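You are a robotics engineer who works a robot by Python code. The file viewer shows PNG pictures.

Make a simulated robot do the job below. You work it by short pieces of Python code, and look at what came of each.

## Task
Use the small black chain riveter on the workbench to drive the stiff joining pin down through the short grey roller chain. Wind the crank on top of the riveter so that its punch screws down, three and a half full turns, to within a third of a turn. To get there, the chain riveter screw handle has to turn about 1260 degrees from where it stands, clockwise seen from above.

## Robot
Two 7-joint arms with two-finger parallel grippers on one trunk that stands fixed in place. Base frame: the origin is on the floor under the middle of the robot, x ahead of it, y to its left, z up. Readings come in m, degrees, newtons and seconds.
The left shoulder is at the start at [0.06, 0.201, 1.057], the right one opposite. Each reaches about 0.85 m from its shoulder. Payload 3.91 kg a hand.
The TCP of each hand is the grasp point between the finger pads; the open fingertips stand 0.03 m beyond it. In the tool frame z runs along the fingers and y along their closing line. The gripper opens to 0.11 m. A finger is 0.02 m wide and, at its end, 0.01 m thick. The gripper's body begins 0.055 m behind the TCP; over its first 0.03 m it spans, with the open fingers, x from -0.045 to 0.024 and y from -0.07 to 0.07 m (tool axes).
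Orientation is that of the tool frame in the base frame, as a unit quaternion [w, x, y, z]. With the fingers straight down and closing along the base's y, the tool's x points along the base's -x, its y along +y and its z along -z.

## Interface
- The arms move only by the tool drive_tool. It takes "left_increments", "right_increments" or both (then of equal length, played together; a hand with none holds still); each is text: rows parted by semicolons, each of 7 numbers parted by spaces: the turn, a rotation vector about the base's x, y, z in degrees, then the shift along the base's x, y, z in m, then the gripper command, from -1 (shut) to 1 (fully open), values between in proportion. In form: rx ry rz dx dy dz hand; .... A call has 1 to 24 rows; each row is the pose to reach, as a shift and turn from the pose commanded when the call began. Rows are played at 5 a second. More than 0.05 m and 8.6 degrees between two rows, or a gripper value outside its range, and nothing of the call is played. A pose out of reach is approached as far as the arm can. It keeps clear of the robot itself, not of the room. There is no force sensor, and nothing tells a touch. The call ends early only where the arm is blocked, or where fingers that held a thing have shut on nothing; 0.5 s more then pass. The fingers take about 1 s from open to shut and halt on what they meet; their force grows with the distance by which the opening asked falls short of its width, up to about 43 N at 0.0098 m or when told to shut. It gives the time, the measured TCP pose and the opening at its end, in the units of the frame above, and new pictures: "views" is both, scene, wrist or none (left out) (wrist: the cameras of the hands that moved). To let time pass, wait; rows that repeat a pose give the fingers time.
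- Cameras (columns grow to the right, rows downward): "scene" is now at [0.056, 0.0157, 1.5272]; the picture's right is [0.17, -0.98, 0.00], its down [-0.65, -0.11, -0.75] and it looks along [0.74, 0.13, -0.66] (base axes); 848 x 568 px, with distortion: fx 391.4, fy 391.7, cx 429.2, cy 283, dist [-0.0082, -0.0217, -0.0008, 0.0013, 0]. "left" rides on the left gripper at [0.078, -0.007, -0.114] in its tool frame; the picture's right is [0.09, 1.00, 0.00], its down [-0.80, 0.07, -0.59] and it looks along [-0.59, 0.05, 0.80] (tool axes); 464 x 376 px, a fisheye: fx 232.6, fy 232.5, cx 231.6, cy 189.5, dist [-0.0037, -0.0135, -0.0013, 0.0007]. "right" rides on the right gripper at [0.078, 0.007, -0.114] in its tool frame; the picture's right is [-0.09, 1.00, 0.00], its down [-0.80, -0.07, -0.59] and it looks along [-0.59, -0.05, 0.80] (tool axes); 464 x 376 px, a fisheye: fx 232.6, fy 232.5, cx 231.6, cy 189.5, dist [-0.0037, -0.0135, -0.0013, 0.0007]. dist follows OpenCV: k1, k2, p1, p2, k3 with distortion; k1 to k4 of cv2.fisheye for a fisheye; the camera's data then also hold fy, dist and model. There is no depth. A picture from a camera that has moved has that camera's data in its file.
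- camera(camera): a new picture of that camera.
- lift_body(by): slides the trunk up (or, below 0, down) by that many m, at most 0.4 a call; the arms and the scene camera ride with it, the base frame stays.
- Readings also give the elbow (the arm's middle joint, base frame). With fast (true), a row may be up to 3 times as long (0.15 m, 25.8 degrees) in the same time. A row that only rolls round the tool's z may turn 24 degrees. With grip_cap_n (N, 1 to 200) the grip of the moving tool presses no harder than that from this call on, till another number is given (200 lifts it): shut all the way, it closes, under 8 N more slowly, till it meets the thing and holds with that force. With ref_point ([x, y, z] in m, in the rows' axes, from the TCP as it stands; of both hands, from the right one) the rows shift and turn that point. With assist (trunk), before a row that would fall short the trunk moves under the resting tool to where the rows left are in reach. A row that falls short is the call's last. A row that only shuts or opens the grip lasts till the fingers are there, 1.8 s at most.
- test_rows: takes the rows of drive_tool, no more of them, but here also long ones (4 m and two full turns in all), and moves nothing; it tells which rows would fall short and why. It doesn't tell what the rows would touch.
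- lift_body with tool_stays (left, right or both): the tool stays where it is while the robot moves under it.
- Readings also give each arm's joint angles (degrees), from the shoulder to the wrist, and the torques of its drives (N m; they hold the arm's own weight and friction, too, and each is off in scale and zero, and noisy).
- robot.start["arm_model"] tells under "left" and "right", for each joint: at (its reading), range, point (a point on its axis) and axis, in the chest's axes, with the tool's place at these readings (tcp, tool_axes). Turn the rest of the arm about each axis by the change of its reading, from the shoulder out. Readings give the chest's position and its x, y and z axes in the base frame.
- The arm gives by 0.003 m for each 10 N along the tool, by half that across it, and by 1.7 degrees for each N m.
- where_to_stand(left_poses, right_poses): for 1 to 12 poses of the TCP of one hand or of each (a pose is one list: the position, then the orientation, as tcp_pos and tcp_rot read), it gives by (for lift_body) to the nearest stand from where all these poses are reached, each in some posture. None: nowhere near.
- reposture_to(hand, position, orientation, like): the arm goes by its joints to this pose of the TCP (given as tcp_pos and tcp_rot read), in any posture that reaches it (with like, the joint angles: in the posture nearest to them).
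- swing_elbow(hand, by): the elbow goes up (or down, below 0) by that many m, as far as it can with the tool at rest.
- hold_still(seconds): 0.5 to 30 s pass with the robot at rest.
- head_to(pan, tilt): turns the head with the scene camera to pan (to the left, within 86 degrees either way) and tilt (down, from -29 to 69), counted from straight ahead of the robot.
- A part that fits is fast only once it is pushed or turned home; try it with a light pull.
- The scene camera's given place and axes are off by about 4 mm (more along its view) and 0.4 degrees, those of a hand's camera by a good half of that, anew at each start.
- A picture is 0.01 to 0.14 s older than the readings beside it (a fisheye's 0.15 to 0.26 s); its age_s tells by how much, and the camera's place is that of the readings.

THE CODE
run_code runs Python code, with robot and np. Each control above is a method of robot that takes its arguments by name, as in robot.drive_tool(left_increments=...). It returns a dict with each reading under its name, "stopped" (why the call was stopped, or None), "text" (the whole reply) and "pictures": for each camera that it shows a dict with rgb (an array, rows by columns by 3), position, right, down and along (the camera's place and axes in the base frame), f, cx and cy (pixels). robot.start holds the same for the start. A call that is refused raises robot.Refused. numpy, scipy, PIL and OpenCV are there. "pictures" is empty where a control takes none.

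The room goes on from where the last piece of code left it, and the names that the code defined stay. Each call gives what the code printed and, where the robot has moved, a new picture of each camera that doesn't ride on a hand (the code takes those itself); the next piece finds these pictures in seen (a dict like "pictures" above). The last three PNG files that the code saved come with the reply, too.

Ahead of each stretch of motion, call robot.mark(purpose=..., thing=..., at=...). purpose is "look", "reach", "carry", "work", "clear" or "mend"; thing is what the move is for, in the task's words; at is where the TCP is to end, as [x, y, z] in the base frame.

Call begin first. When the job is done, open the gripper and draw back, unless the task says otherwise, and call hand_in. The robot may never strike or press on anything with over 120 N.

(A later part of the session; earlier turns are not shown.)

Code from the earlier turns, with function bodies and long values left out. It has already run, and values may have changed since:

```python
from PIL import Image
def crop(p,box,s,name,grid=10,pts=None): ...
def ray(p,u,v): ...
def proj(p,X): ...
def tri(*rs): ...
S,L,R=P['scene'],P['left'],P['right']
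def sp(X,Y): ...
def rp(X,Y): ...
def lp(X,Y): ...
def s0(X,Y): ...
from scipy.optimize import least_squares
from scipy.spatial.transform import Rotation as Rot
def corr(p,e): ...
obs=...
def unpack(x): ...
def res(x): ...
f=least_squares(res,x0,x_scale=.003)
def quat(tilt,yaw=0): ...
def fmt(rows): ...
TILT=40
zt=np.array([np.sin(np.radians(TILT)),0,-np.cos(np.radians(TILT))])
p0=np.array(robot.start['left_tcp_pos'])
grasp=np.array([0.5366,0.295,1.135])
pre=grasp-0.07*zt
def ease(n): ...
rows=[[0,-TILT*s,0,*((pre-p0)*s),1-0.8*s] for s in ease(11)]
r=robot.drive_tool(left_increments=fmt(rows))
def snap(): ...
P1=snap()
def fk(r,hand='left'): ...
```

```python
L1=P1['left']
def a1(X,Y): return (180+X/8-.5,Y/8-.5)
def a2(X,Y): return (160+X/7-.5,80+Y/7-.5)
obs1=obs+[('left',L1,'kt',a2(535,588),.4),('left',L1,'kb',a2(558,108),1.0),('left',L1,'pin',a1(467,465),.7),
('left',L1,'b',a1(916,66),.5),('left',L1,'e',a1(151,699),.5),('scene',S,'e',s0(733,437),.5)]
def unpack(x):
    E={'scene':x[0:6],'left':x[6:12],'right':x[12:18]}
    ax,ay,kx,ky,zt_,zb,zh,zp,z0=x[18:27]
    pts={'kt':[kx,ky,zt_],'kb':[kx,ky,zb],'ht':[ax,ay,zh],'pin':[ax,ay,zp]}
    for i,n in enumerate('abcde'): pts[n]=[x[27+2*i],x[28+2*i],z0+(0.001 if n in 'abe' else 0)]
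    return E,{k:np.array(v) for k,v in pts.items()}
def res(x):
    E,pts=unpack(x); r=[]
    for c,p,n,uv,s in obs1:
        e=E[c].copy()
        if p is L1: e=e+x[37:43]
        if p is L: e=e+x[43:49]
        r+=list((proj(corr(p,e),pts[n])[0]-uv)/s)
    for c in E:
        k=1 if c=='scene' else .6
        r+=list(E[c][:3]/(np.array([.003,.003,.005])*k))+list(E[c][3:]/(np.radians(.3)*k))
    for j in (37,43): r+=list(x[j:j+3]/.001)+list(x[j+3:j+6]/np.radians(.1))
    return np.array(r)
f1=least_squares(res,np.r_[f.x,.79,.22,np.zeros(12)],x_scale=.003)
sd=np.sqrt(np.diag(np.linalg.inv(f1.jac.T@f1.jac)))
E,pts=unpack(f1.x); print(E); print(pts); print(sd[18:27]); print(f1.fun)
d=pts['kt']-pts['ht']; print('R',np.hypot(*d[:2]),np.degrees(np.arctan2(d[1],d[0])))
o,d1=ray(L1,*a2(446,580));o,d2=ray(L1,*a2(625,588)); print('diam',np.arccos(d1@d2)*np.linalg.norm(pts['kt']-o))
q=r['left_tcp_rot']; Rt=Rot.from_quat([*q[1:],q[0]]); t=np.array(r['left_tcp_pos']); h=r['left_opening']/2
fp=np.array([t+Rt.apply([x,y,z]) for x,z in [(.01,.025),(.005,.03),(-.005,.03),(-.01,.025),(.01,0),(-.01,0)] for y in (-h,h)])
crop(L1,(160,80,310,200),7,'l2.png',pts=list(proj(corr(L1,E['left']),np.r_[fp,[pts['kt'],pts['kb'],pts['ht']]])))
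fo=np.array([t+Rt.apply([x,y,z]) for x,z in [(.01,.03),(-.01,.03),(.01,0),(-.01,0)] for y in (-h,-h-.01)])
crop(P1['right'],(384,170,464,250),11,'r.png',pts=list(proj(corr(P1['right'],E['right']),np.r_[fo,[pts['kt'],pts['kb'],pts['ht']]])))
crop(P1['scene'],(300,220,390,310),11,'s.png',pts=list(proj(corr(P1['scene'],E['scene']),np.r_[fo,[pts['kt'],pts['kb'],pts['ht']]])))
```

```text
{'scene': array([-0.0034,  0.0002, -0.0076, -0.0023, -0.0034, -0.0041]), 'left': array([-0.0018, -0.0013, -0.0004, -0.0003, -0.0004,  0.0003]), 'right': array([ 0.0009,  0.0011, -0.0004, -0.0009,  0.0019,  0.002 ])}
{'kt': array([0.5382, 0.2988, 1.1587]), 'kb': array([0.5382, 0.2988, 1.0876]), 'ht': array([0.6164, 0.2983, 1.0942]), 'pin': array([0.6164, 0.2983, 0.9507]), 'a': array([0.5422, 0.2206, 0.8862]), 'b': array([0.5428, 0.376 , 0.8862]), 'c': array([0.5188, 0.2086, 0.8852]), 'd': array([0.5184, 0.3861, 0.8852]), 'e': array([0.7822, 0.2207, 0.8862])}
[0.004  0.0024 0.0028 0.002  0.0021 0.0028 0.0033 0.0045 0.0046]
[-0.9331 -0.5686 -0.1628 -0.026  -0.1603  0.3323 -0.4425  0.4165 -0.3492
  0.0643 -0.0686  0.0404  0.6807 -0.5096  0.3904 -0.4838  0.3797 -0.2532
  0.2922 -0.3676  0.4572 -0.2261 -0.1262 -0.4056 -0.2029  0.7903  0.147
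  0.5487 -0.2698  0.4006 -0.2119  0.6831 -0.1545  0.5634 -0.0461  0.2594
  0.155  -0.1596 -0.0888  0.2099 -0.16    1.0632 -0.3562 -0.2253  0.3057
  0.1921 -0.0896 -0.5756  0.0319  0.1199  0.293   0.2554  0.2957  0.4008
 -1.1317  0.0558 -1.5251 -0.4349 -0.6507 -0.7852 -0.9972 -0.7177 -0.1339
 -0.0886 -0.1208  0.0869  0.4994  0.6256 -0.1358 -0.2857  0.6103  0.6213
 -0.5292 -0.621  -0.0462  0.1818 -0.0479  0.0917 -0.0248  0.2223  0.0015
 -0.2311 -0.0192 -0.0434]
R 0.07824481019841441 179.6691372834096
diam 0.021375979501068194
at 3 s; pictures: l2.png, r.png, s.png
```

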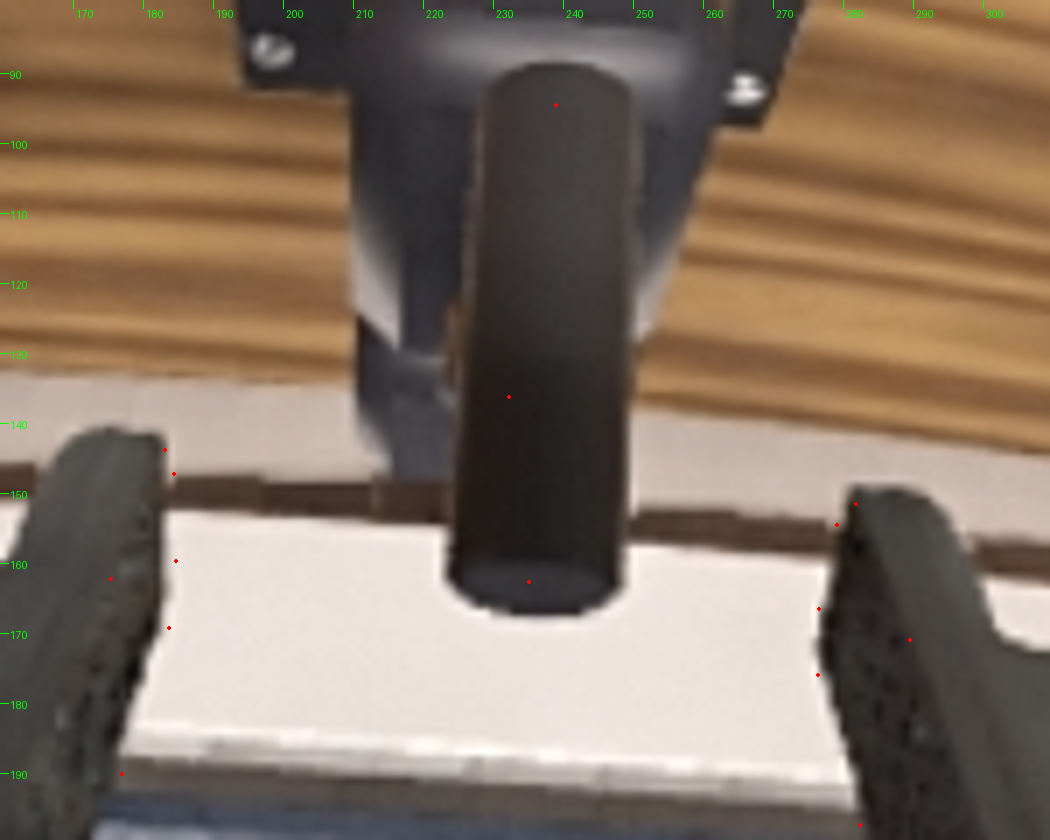

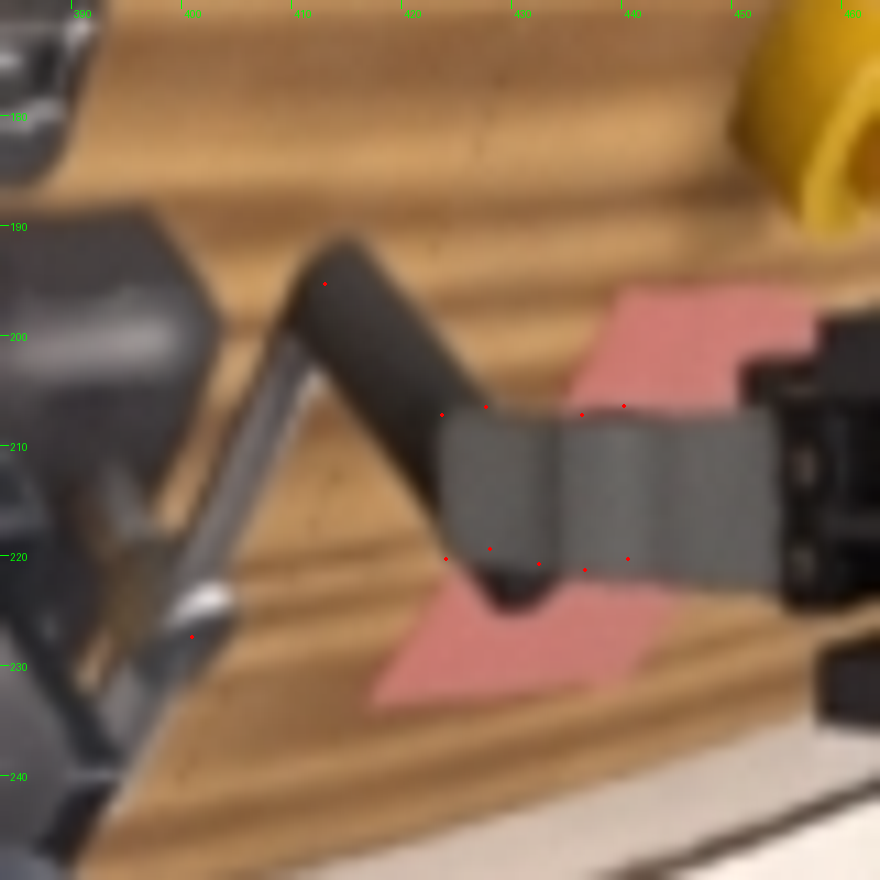

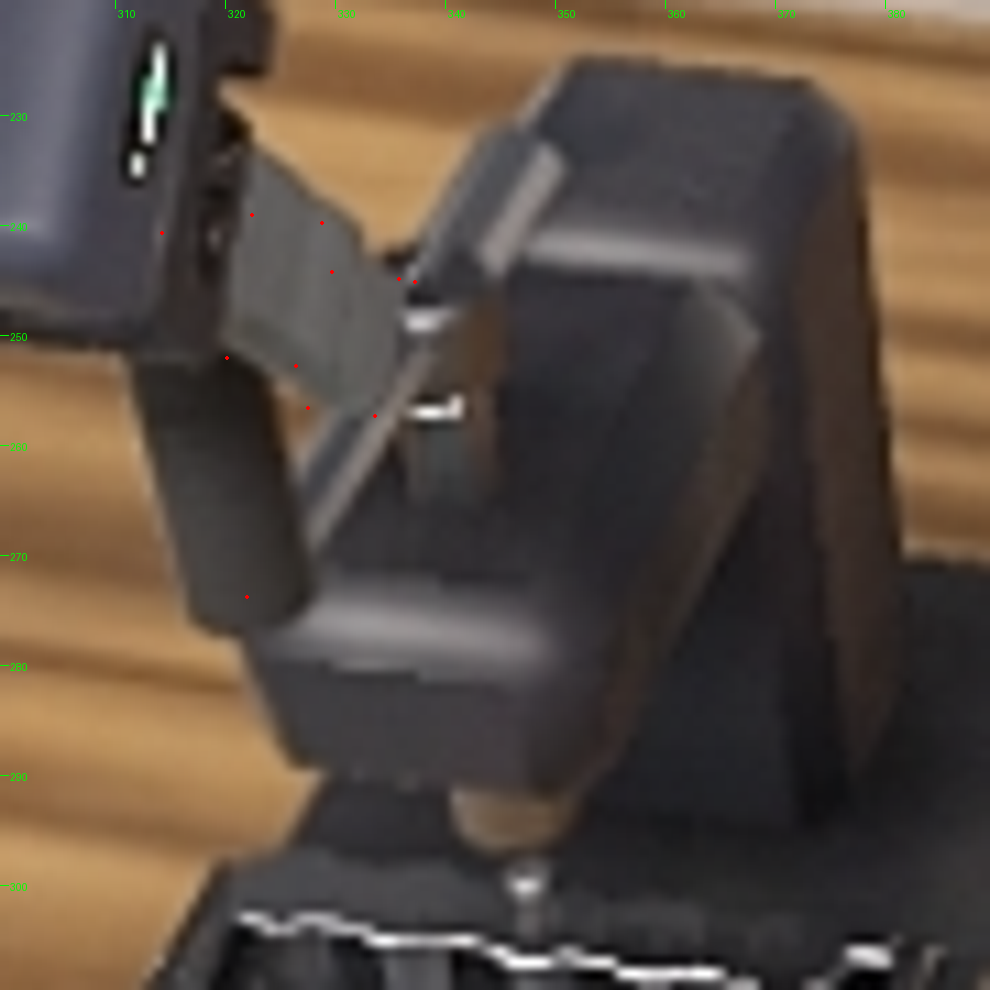

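```python
robot.mark(purpose='reach',thing='chain riveter screw handle',at=[0.538,0.299,1.135])
dl=np.array([0.049,0.0047,-0.0538])
rows=[[0,0,0,*(dl*s),0.2-0.4*s] for s in ease(6)]+[[0,0,0,*dl,-1]]
r=robot.drive_tool(left_increments=fmt(rows))
def show(r):
    print({k:r[k] for k in ['stopped','clock','left_tcp_pos','left_tcp_rot','left_opening','left_joint angles','left_joint torques','chest position']})
show(r); rG=r
P2=snap()
crop(P2['left'],(140,0,330,230),4,'l.png',grid=20)
crop(P2['right'],(330,130,464,264),7,'r.png')
crop(P2['scene'],(250,180,420,350),6,'s.png')
```

```text
{'stopped': None, 'clock': 6.0, 'left_tcp_pos': [0.538, 0.3, 1.1357], 'left_tcp_rot': [0.342, -0.002, 0.94, -0.001], 'left_opening': 0.0212, 'left_joint angles': [50.9, 12.3, 57.6, 97.4, -43.5, 41.4, 19.7], 'left_joint torques': [-3.84, -10.9, 4.78, -5.81, 0.09, -0.81, 0.13], 'chest position': [0.0012, 0.0009, 1.0577]}
at 6 s; pictures: scene, l.png, r.png, s.png
```

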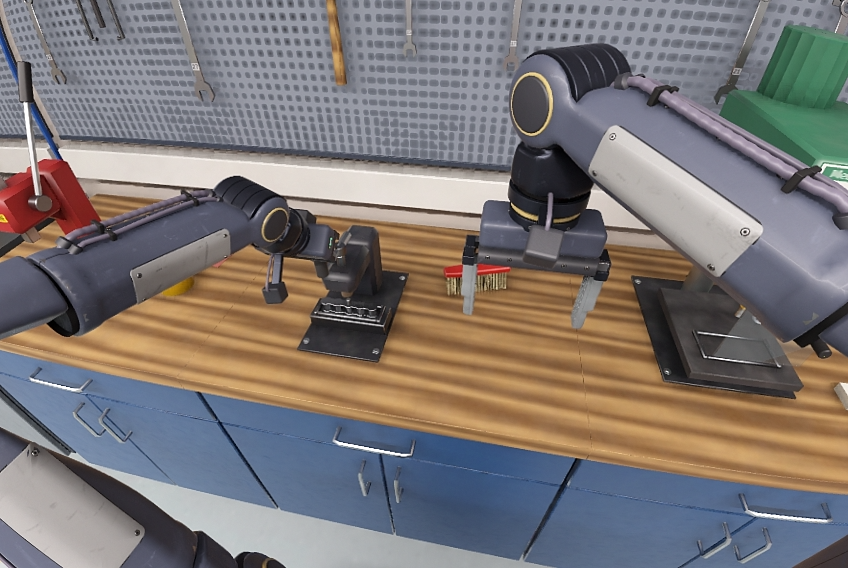

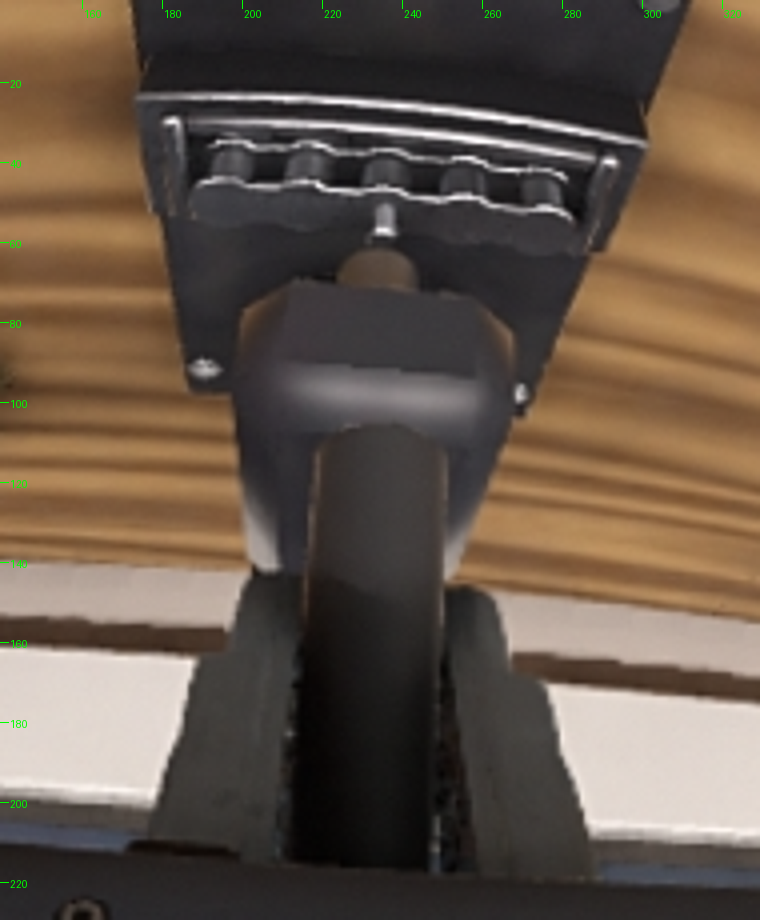

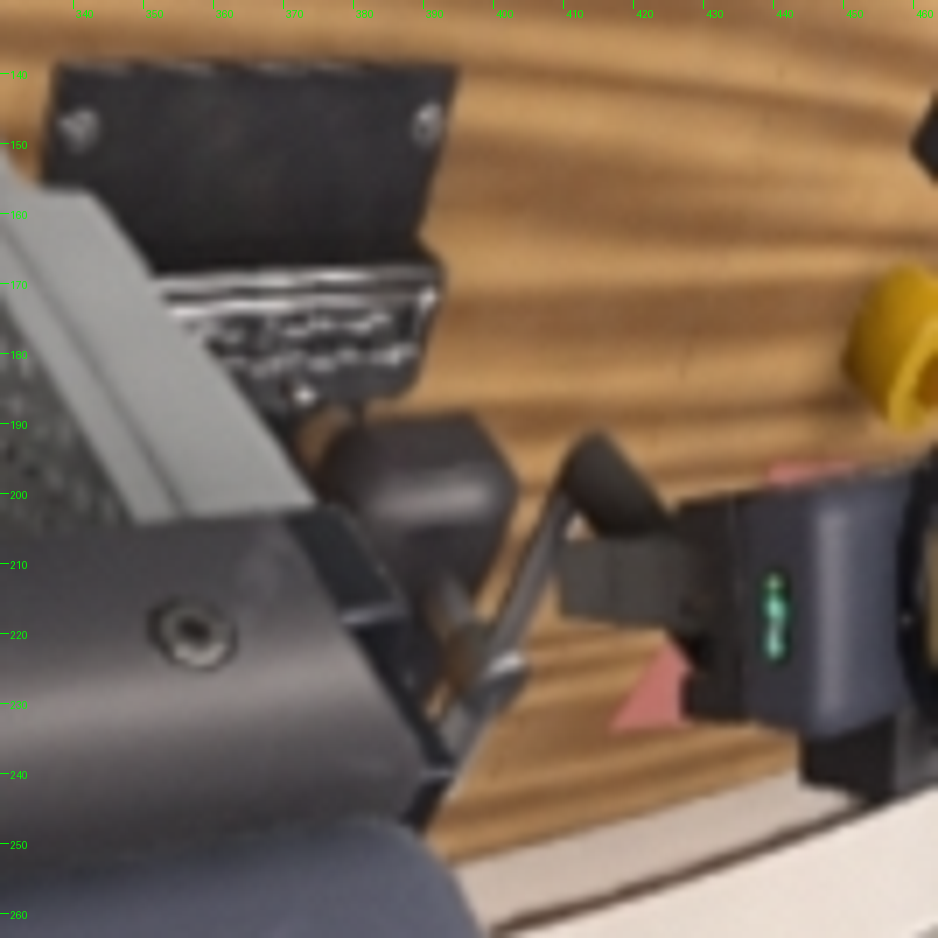

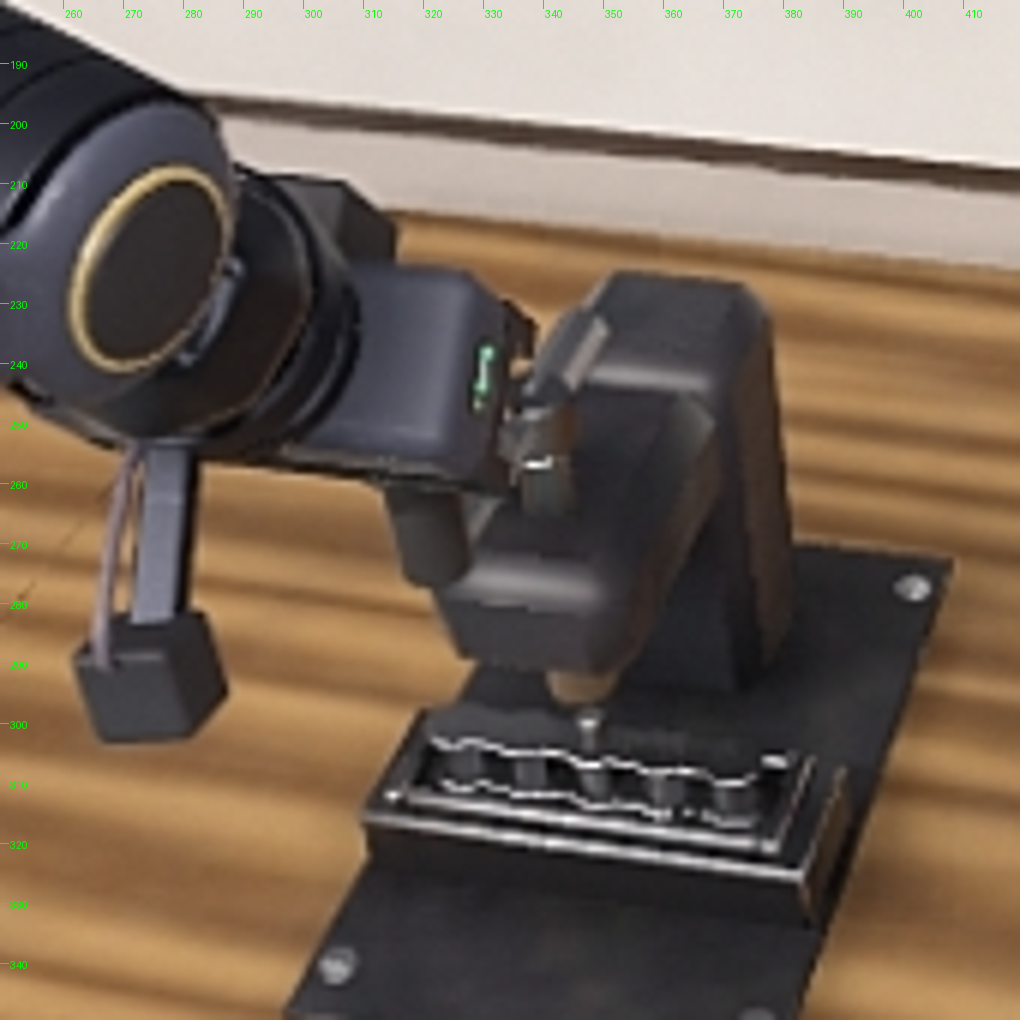

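```python
RAD=0.079; C=np.array([0.617,0.2988]); PITCH=0.003; Z0=1.135
cmd=np.array([0.5377,0.2988,1.135]); ang=0.0
def cpos(a): return np.array([C[0]-RAD*np.cos(np.radians(a)),C[1]+RAD*np.sin(np.radians(a)),Z0-PITCH*a/360])
log=[]
def wind(angles):
    global cmd,ang
    rows=[[0,0,0,*(cpos(a)-cmd),-1] for a in angles]
    robot.mark(purpose='work',thing='chain riveter screw handle',at=[float(v) for v in cpos(angles[-1])])
    r=robot.drive_tool(left_increments=fmt(rows))
    cmd=cpos(angles[-1]); ang=angles[-1]; log.append((ang,cmd.copy(),r))
    show(r); print('ang',ang,'err',np.array(r['left_tcp_pos'])-cmd)
    if r['stopped']: print(r['text'])
    return r
def look():
    Q=snap()
    crop(Q['left'],(60,0,400,240),3,'l.png',grid=20)
    crop(Q['right'],(330,130,464,264),7,'r.png')
    crop(Q['scene'],(250,180,420,350),6,'s.png')
    return Q
r=wind([6,18,33,48,63,78,90])
P3=look()
```

```text
{'stopped': None, 'clock': 7.9, 'left_tcp_pos': [0.6166, 0.3803, 1.1362], 'left_tcp_rot': [0.342, 0.002, 0.94, 0.0], 'left_opening': 0.0216, 'left_joint angles': [45.6, 28.9, 54.0, 74.8, -48.2, 49.9, 8.0], 'left_joint torques': [-4.77, -12.74, 5.35, -2.9, 0.51, -0.83, 0.32], 'chest position': [0.001, 0.0018, 1.0579]}
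ang 90 err [-0.0004  0.0025  0.002 ]
at 8 s; pictures: scene, l.png, r.png, s.png
```

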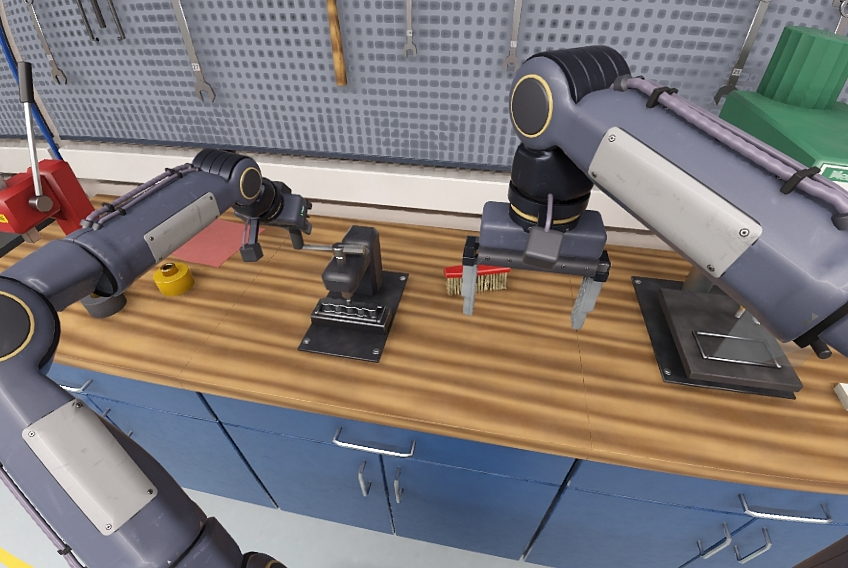

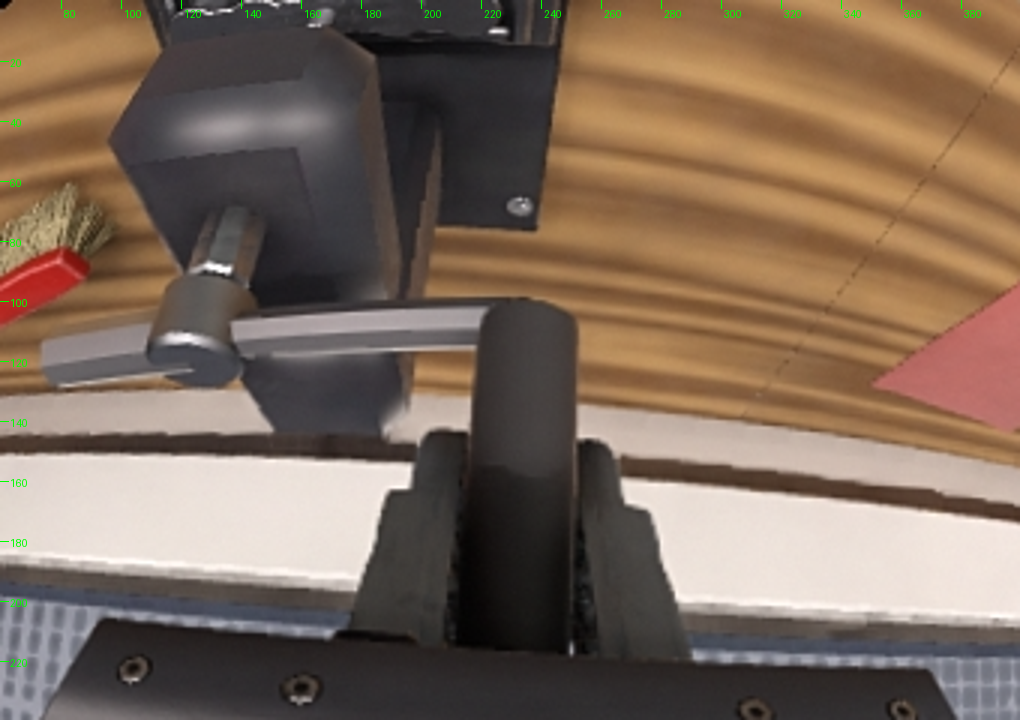

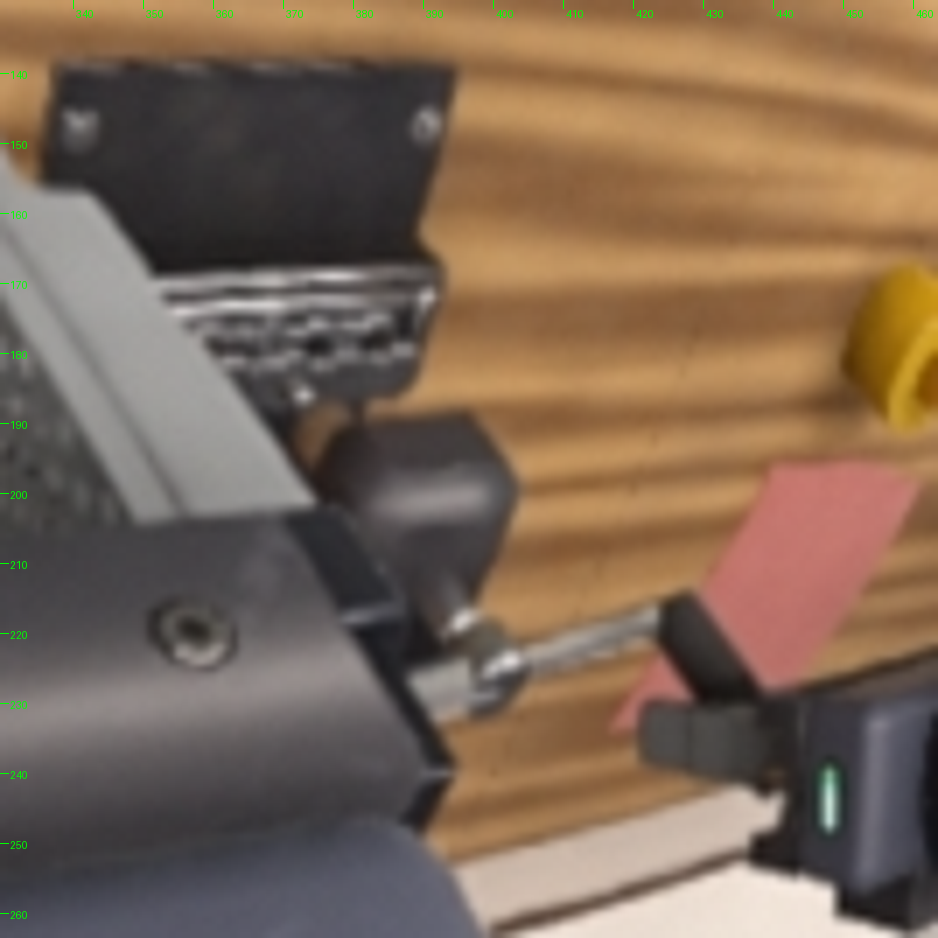

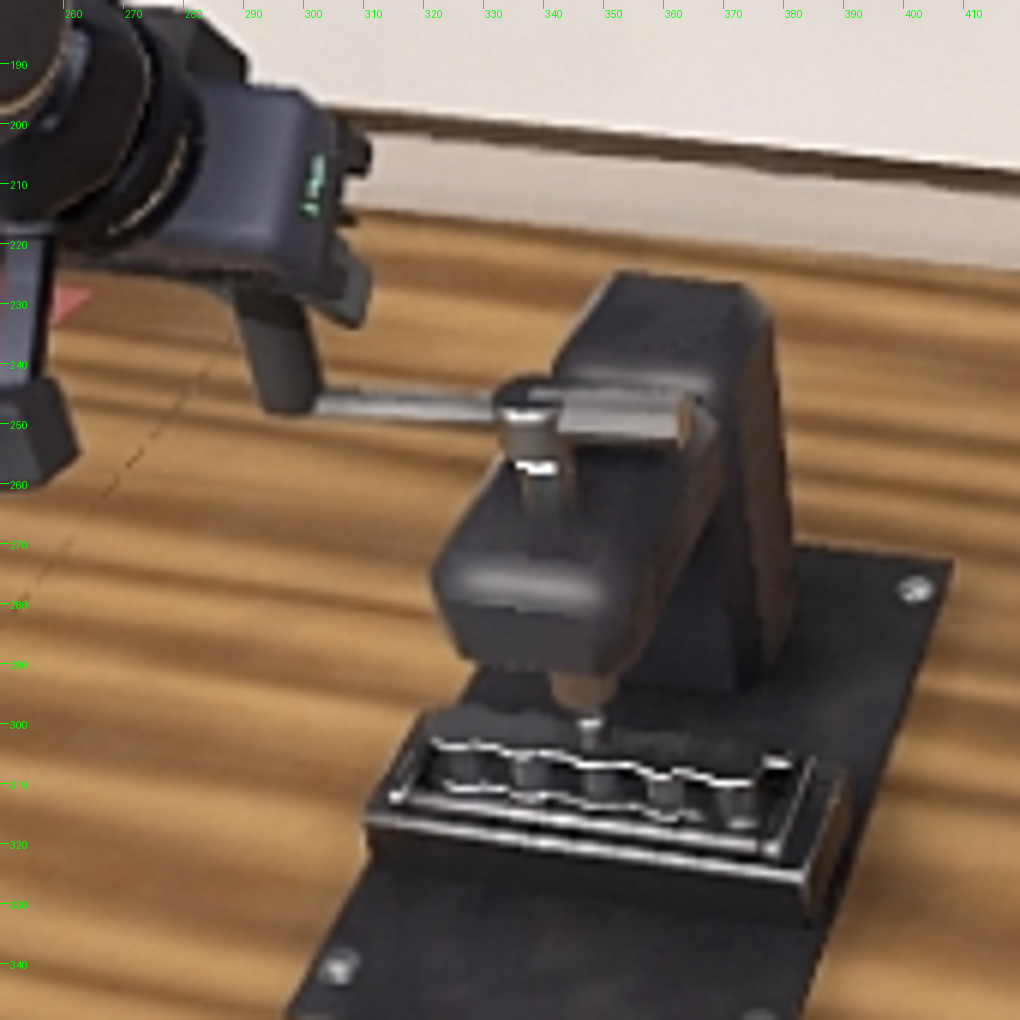

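```python
def pair(ps,box,s,name):
    ims=[]
    for p in ps:
        crop(p,box,s,'/tmp/t.jpg'); a=np.array(Image.open('/tmp/t.jpg')).astype(float)/255
        ims.append((a**0.6*255).astype(np.uint8))
    Image.fromarray(np.concatenate(ims,1)).save(name)
pair([P2['left'],P3['left']],(185,85,285,225),7,'l.png')
Rc=corr(P3['right'],E['right']); Sc=corr(P3['scene'],E['scene']); Lc=corr(P3['left'],E['left'])
print('kb',tri(ray(Rc,330+683/7-.5,130+618/7-.5),ray(Sc,250+290/6-.5,180+397/6-.5),ray(Lc,60+529/3-.5,320/3-.5)))
print('hub',tri(ray(Rc,330+499/7-.5,130+684/7-.5),ray(Sc,250+528/6-.5,180+396/6-.5),ray(Lc,60+195/3-.5,363/3-.5)))
```

```text
kb (array([0.6051, 0.3767, 1.0915]), [0.0015294803853286984, 0.0016060697247036633, 0.0014633146042806226])
hub (array([0.619 , 0.2999, 1.0933]), [0.0007673740314793932, 0.0009005907034275883, 0.0016551027247647288])
at 8 s; pictures: l.png
```

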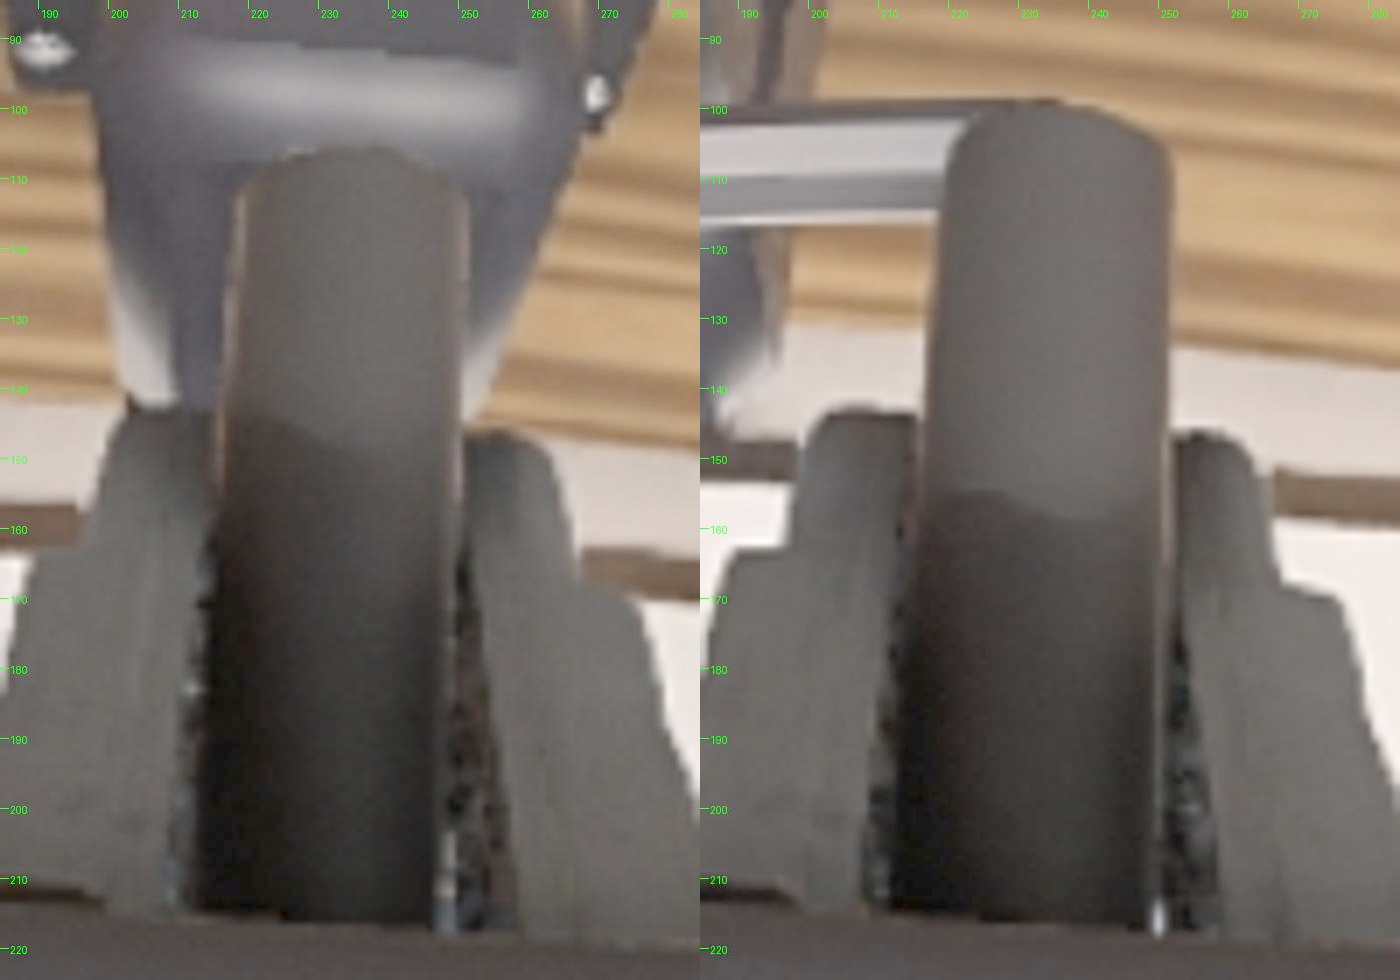

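```python
RAD=0.080; C=np.array([0.618,0.2995])
def wind(angles,**kw):
    global cmd,ang
    rows=[[0,0,0,*(cpos(a)-cmd),-1] for a in angles]
    robot.mark(purpose='work',thing='chain riveter screw handle',at=[float(v) for v in cpos(angles[-1])])
    r=robot.drive_tool(left_increments=fmt(rows),**kw)
    cmd=cpos(angles[-1]); ang=angles[-1]; log.append((ang,cmd.copy(),r))
    show(r); print('ang',ang,'err',np.array(r['left_tcp_pos'])-cmd)
    if r['stopped']: print(r['text'])
    return r
r=wind(list(np.arange(105,361,15)),grip_cap_n=25)
P4=look()
pair([P2['left'],P4['left']],(185,25,285,225),5,'r.png')
```

```text
{'stopped': None, 'clock': 12.0, 'left_tcp_pos': [0.5329, 0.2992, 1.1352], 'left_tcp_rot': [0.34, 0.002, 0.941, -0.001], 'left_opening': 0.0215, 'left_joint angles': [45.9, 10.4, 50.4, 98.0, -39.2, 39.7, 16.3], 'left_joint torques': [-2.44, -7.97, 3.14, -8.13, -0.61, -2.49, 0.09], 'chest position': [0.0, 0.0003, 1.0566]}
ang 360 err [-0.0051 -0.0003  0.0032]
at 12 s; pictures: scene, l.png, s.png, r.png
```

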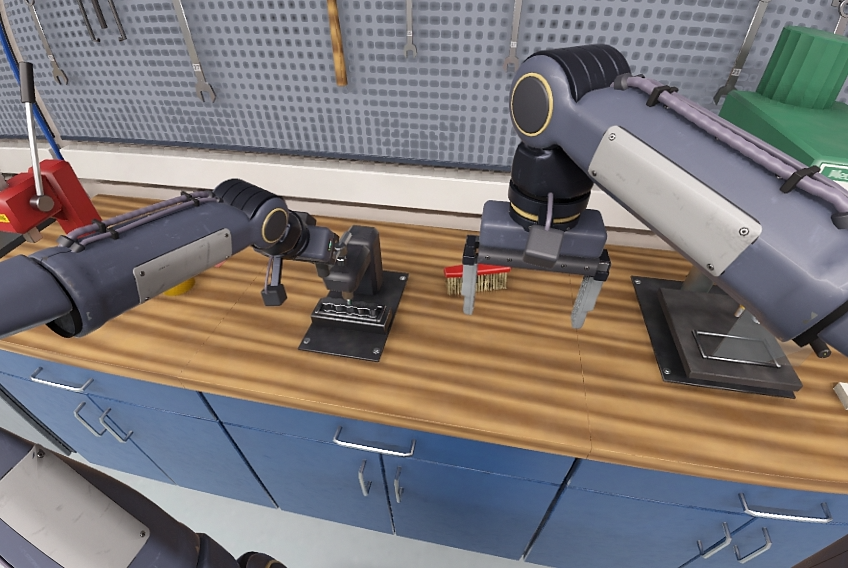

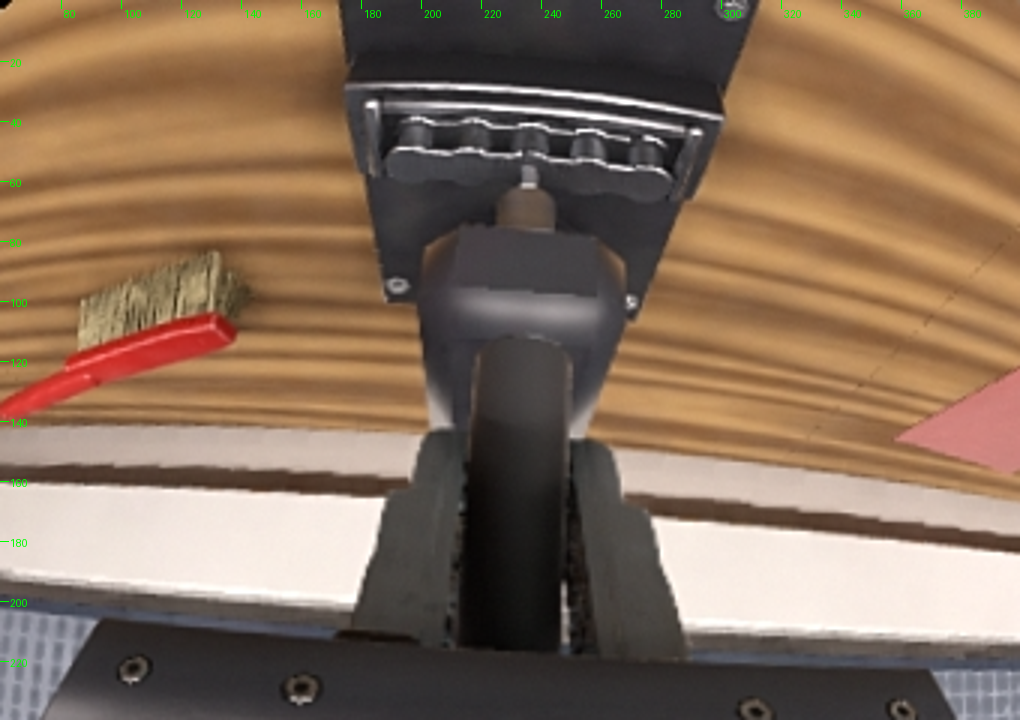

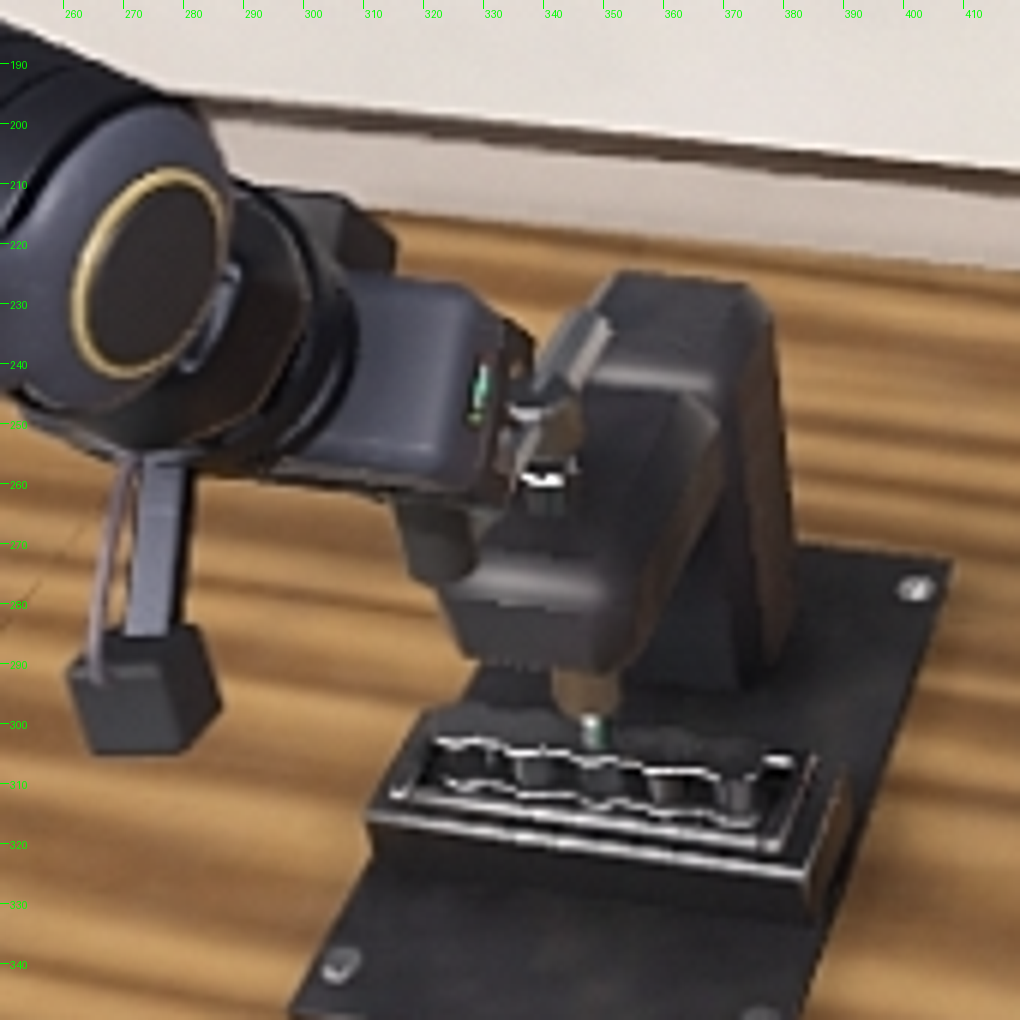

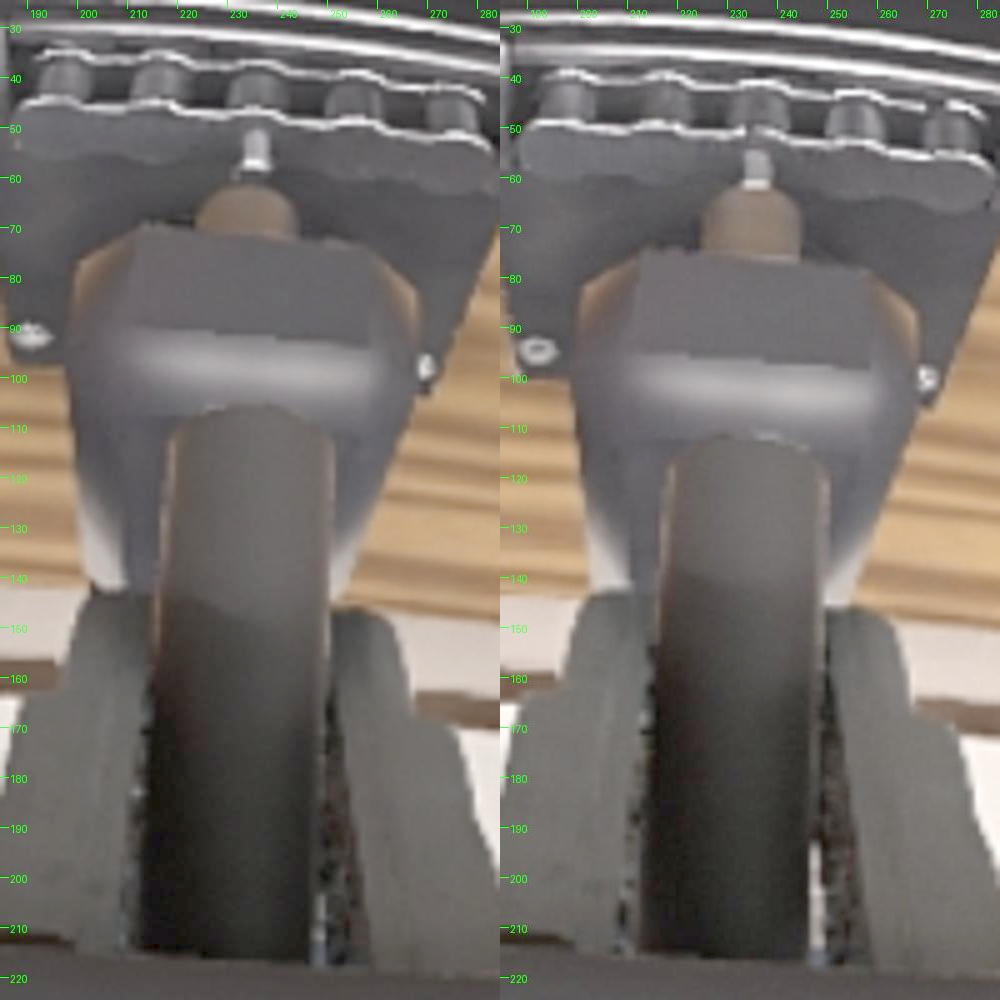

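```python
PITCH=0.0; Z0=1.135
r=wind(list(np.arange(375,721,15)))
P5=look()
pair([P4['left'],P5['left']],(185,25,285,225),5,'r.png')
```

```text
{'stopped': None, 'clock': 17.4, 'left_tcp_pos': [0.5318, 0.2986, 1.1364], 'left_tcp_rot': [0.338, 0.0, 0.941, 0.0], 'left_opening': 0.0214, 'left_joint angles': [39.1, 9.0, 42.3, 97.8, -35.8, 39.3, 14.1], 'left_joint torques': [-3.52, -10.01, 3.27, -10.25, -0.87, -3.41, 0.09], 'chest position': [-0.0002, 0.0002, 1.0566]}
ang 720 err [-0.0062 -0.0009  0.0014]
at 17 s; pictures: scene, l.png, s.png, r.png
```

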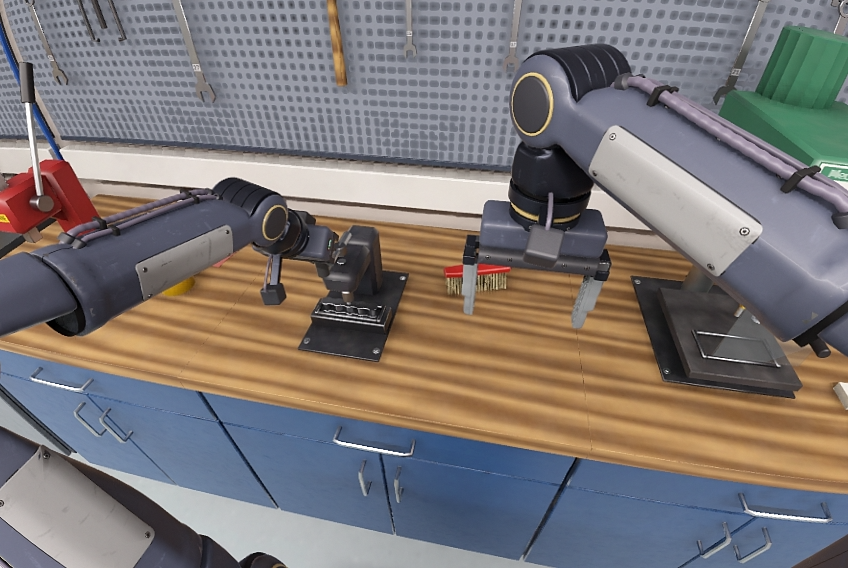

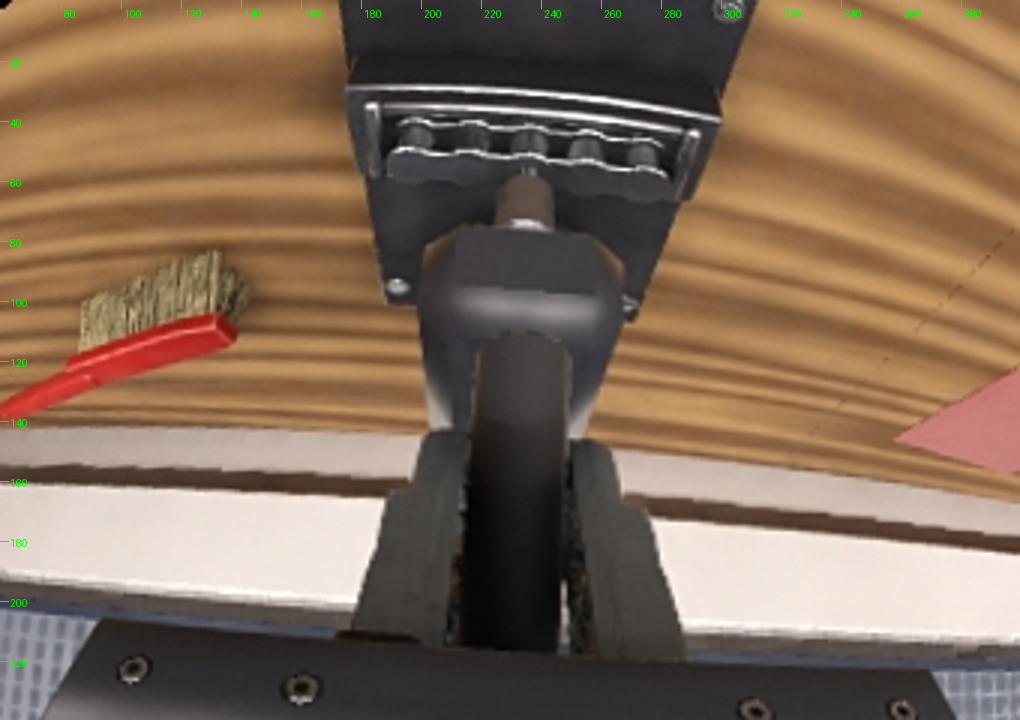

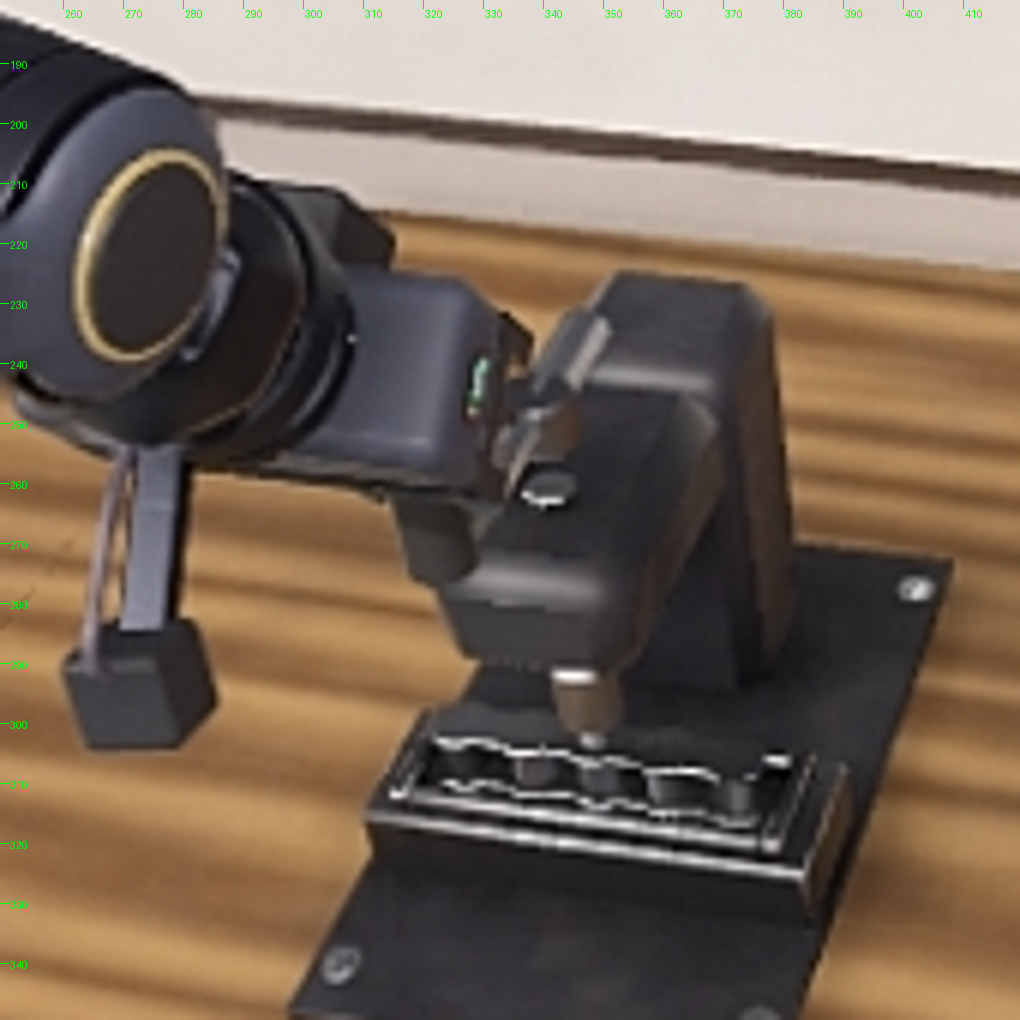

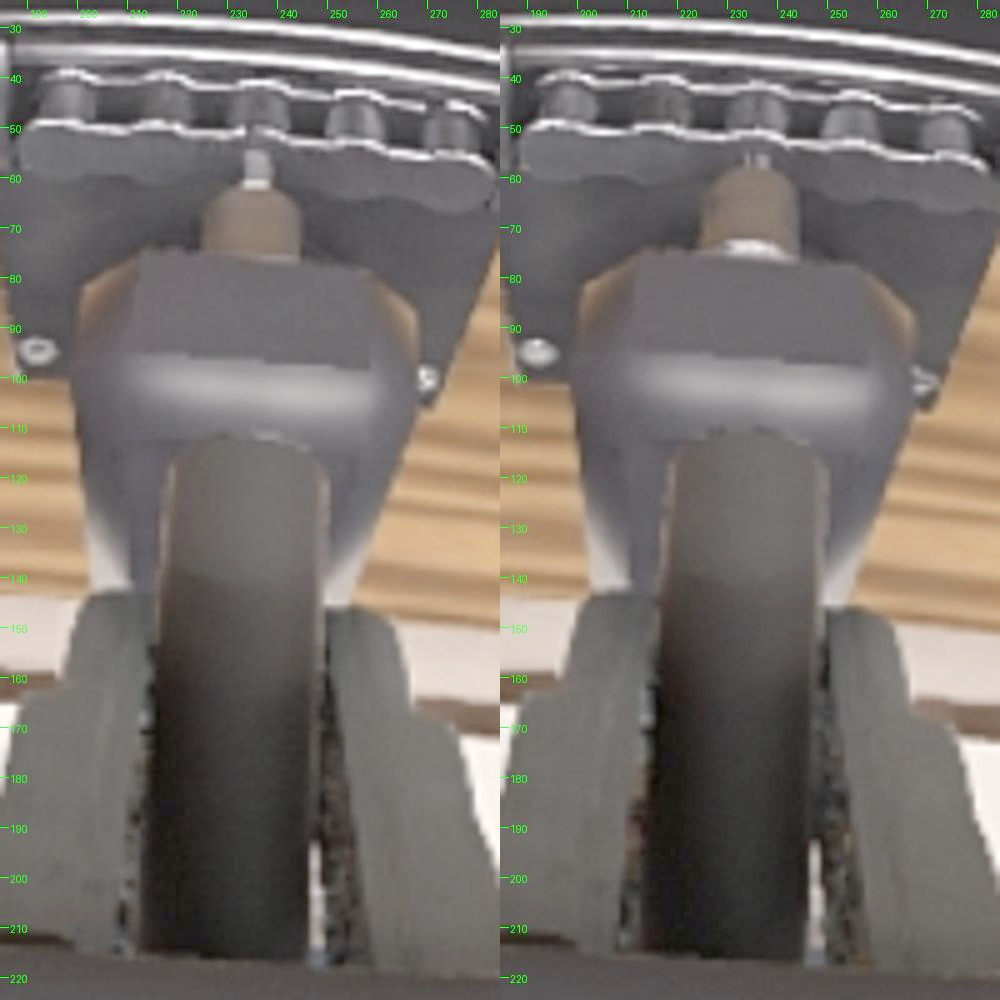

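```python
t=robot.test_rows(left_increments=fmt([[0,0,0,*(cpos(a)-cmd),-1] for a in np.arange(750,1261,30)]))['text']; print(t)
if 'every row' in t:
    r=wind(list(np.arange(735,1081,15)))
    if r['stopped'] is None and r['left_opening']>0.019 and np.linalg.norm(np.array(r['left_tcp_pos'])-cmd)<0.011:
        r=wind(list(np.arange(1095,1246,15))+[1255,1260])
P6=look()
```

```text
every row is in reach
{'stopped': None, 'clock': 23.2, 'left_tcp_pos': [0.5334, 0.2983, 1.1363], 'left_tcp_rot': [0.34, -0.002, 0.94, 0.001], 'left_opening': 0.0214, 'left_joint angles': [33.2, 8.3, 35.9, 98.0, -34.6, 38.5, 13.9], 'left_joint torques': [-3.66, -8.86, 3.32, -9.99, -0.76, -2.78, 0.08], 'chest position': [0.0004, 0.0003, 1.0564]}
ang 1080 err [-0.0046 -0.0012  0.0013]
{'stopped': None, 'clock': 26.2, 'left_tcp_pos': [0.7049, 0.3156, 1.1372], 'left_tcp_rot': [0.342, -0.005, 0.94, 0.002], 'left_opening': 0.0219, 'left_joint angles': [16.3, 37.5, 28.4, 57.0, -43.3, 51.7, 9.8], 'left_joint torques': [-19.93, -14.0, 13.18, 4.32, 4.15, 1.32, 0.09], 'chest position': [0.0044, 0.0032, 1.0564]}
ang 1260 err [0.0069 0.0161 0.0022]
at 26 s; pictures: scene, l.png, r.png, s.png
```

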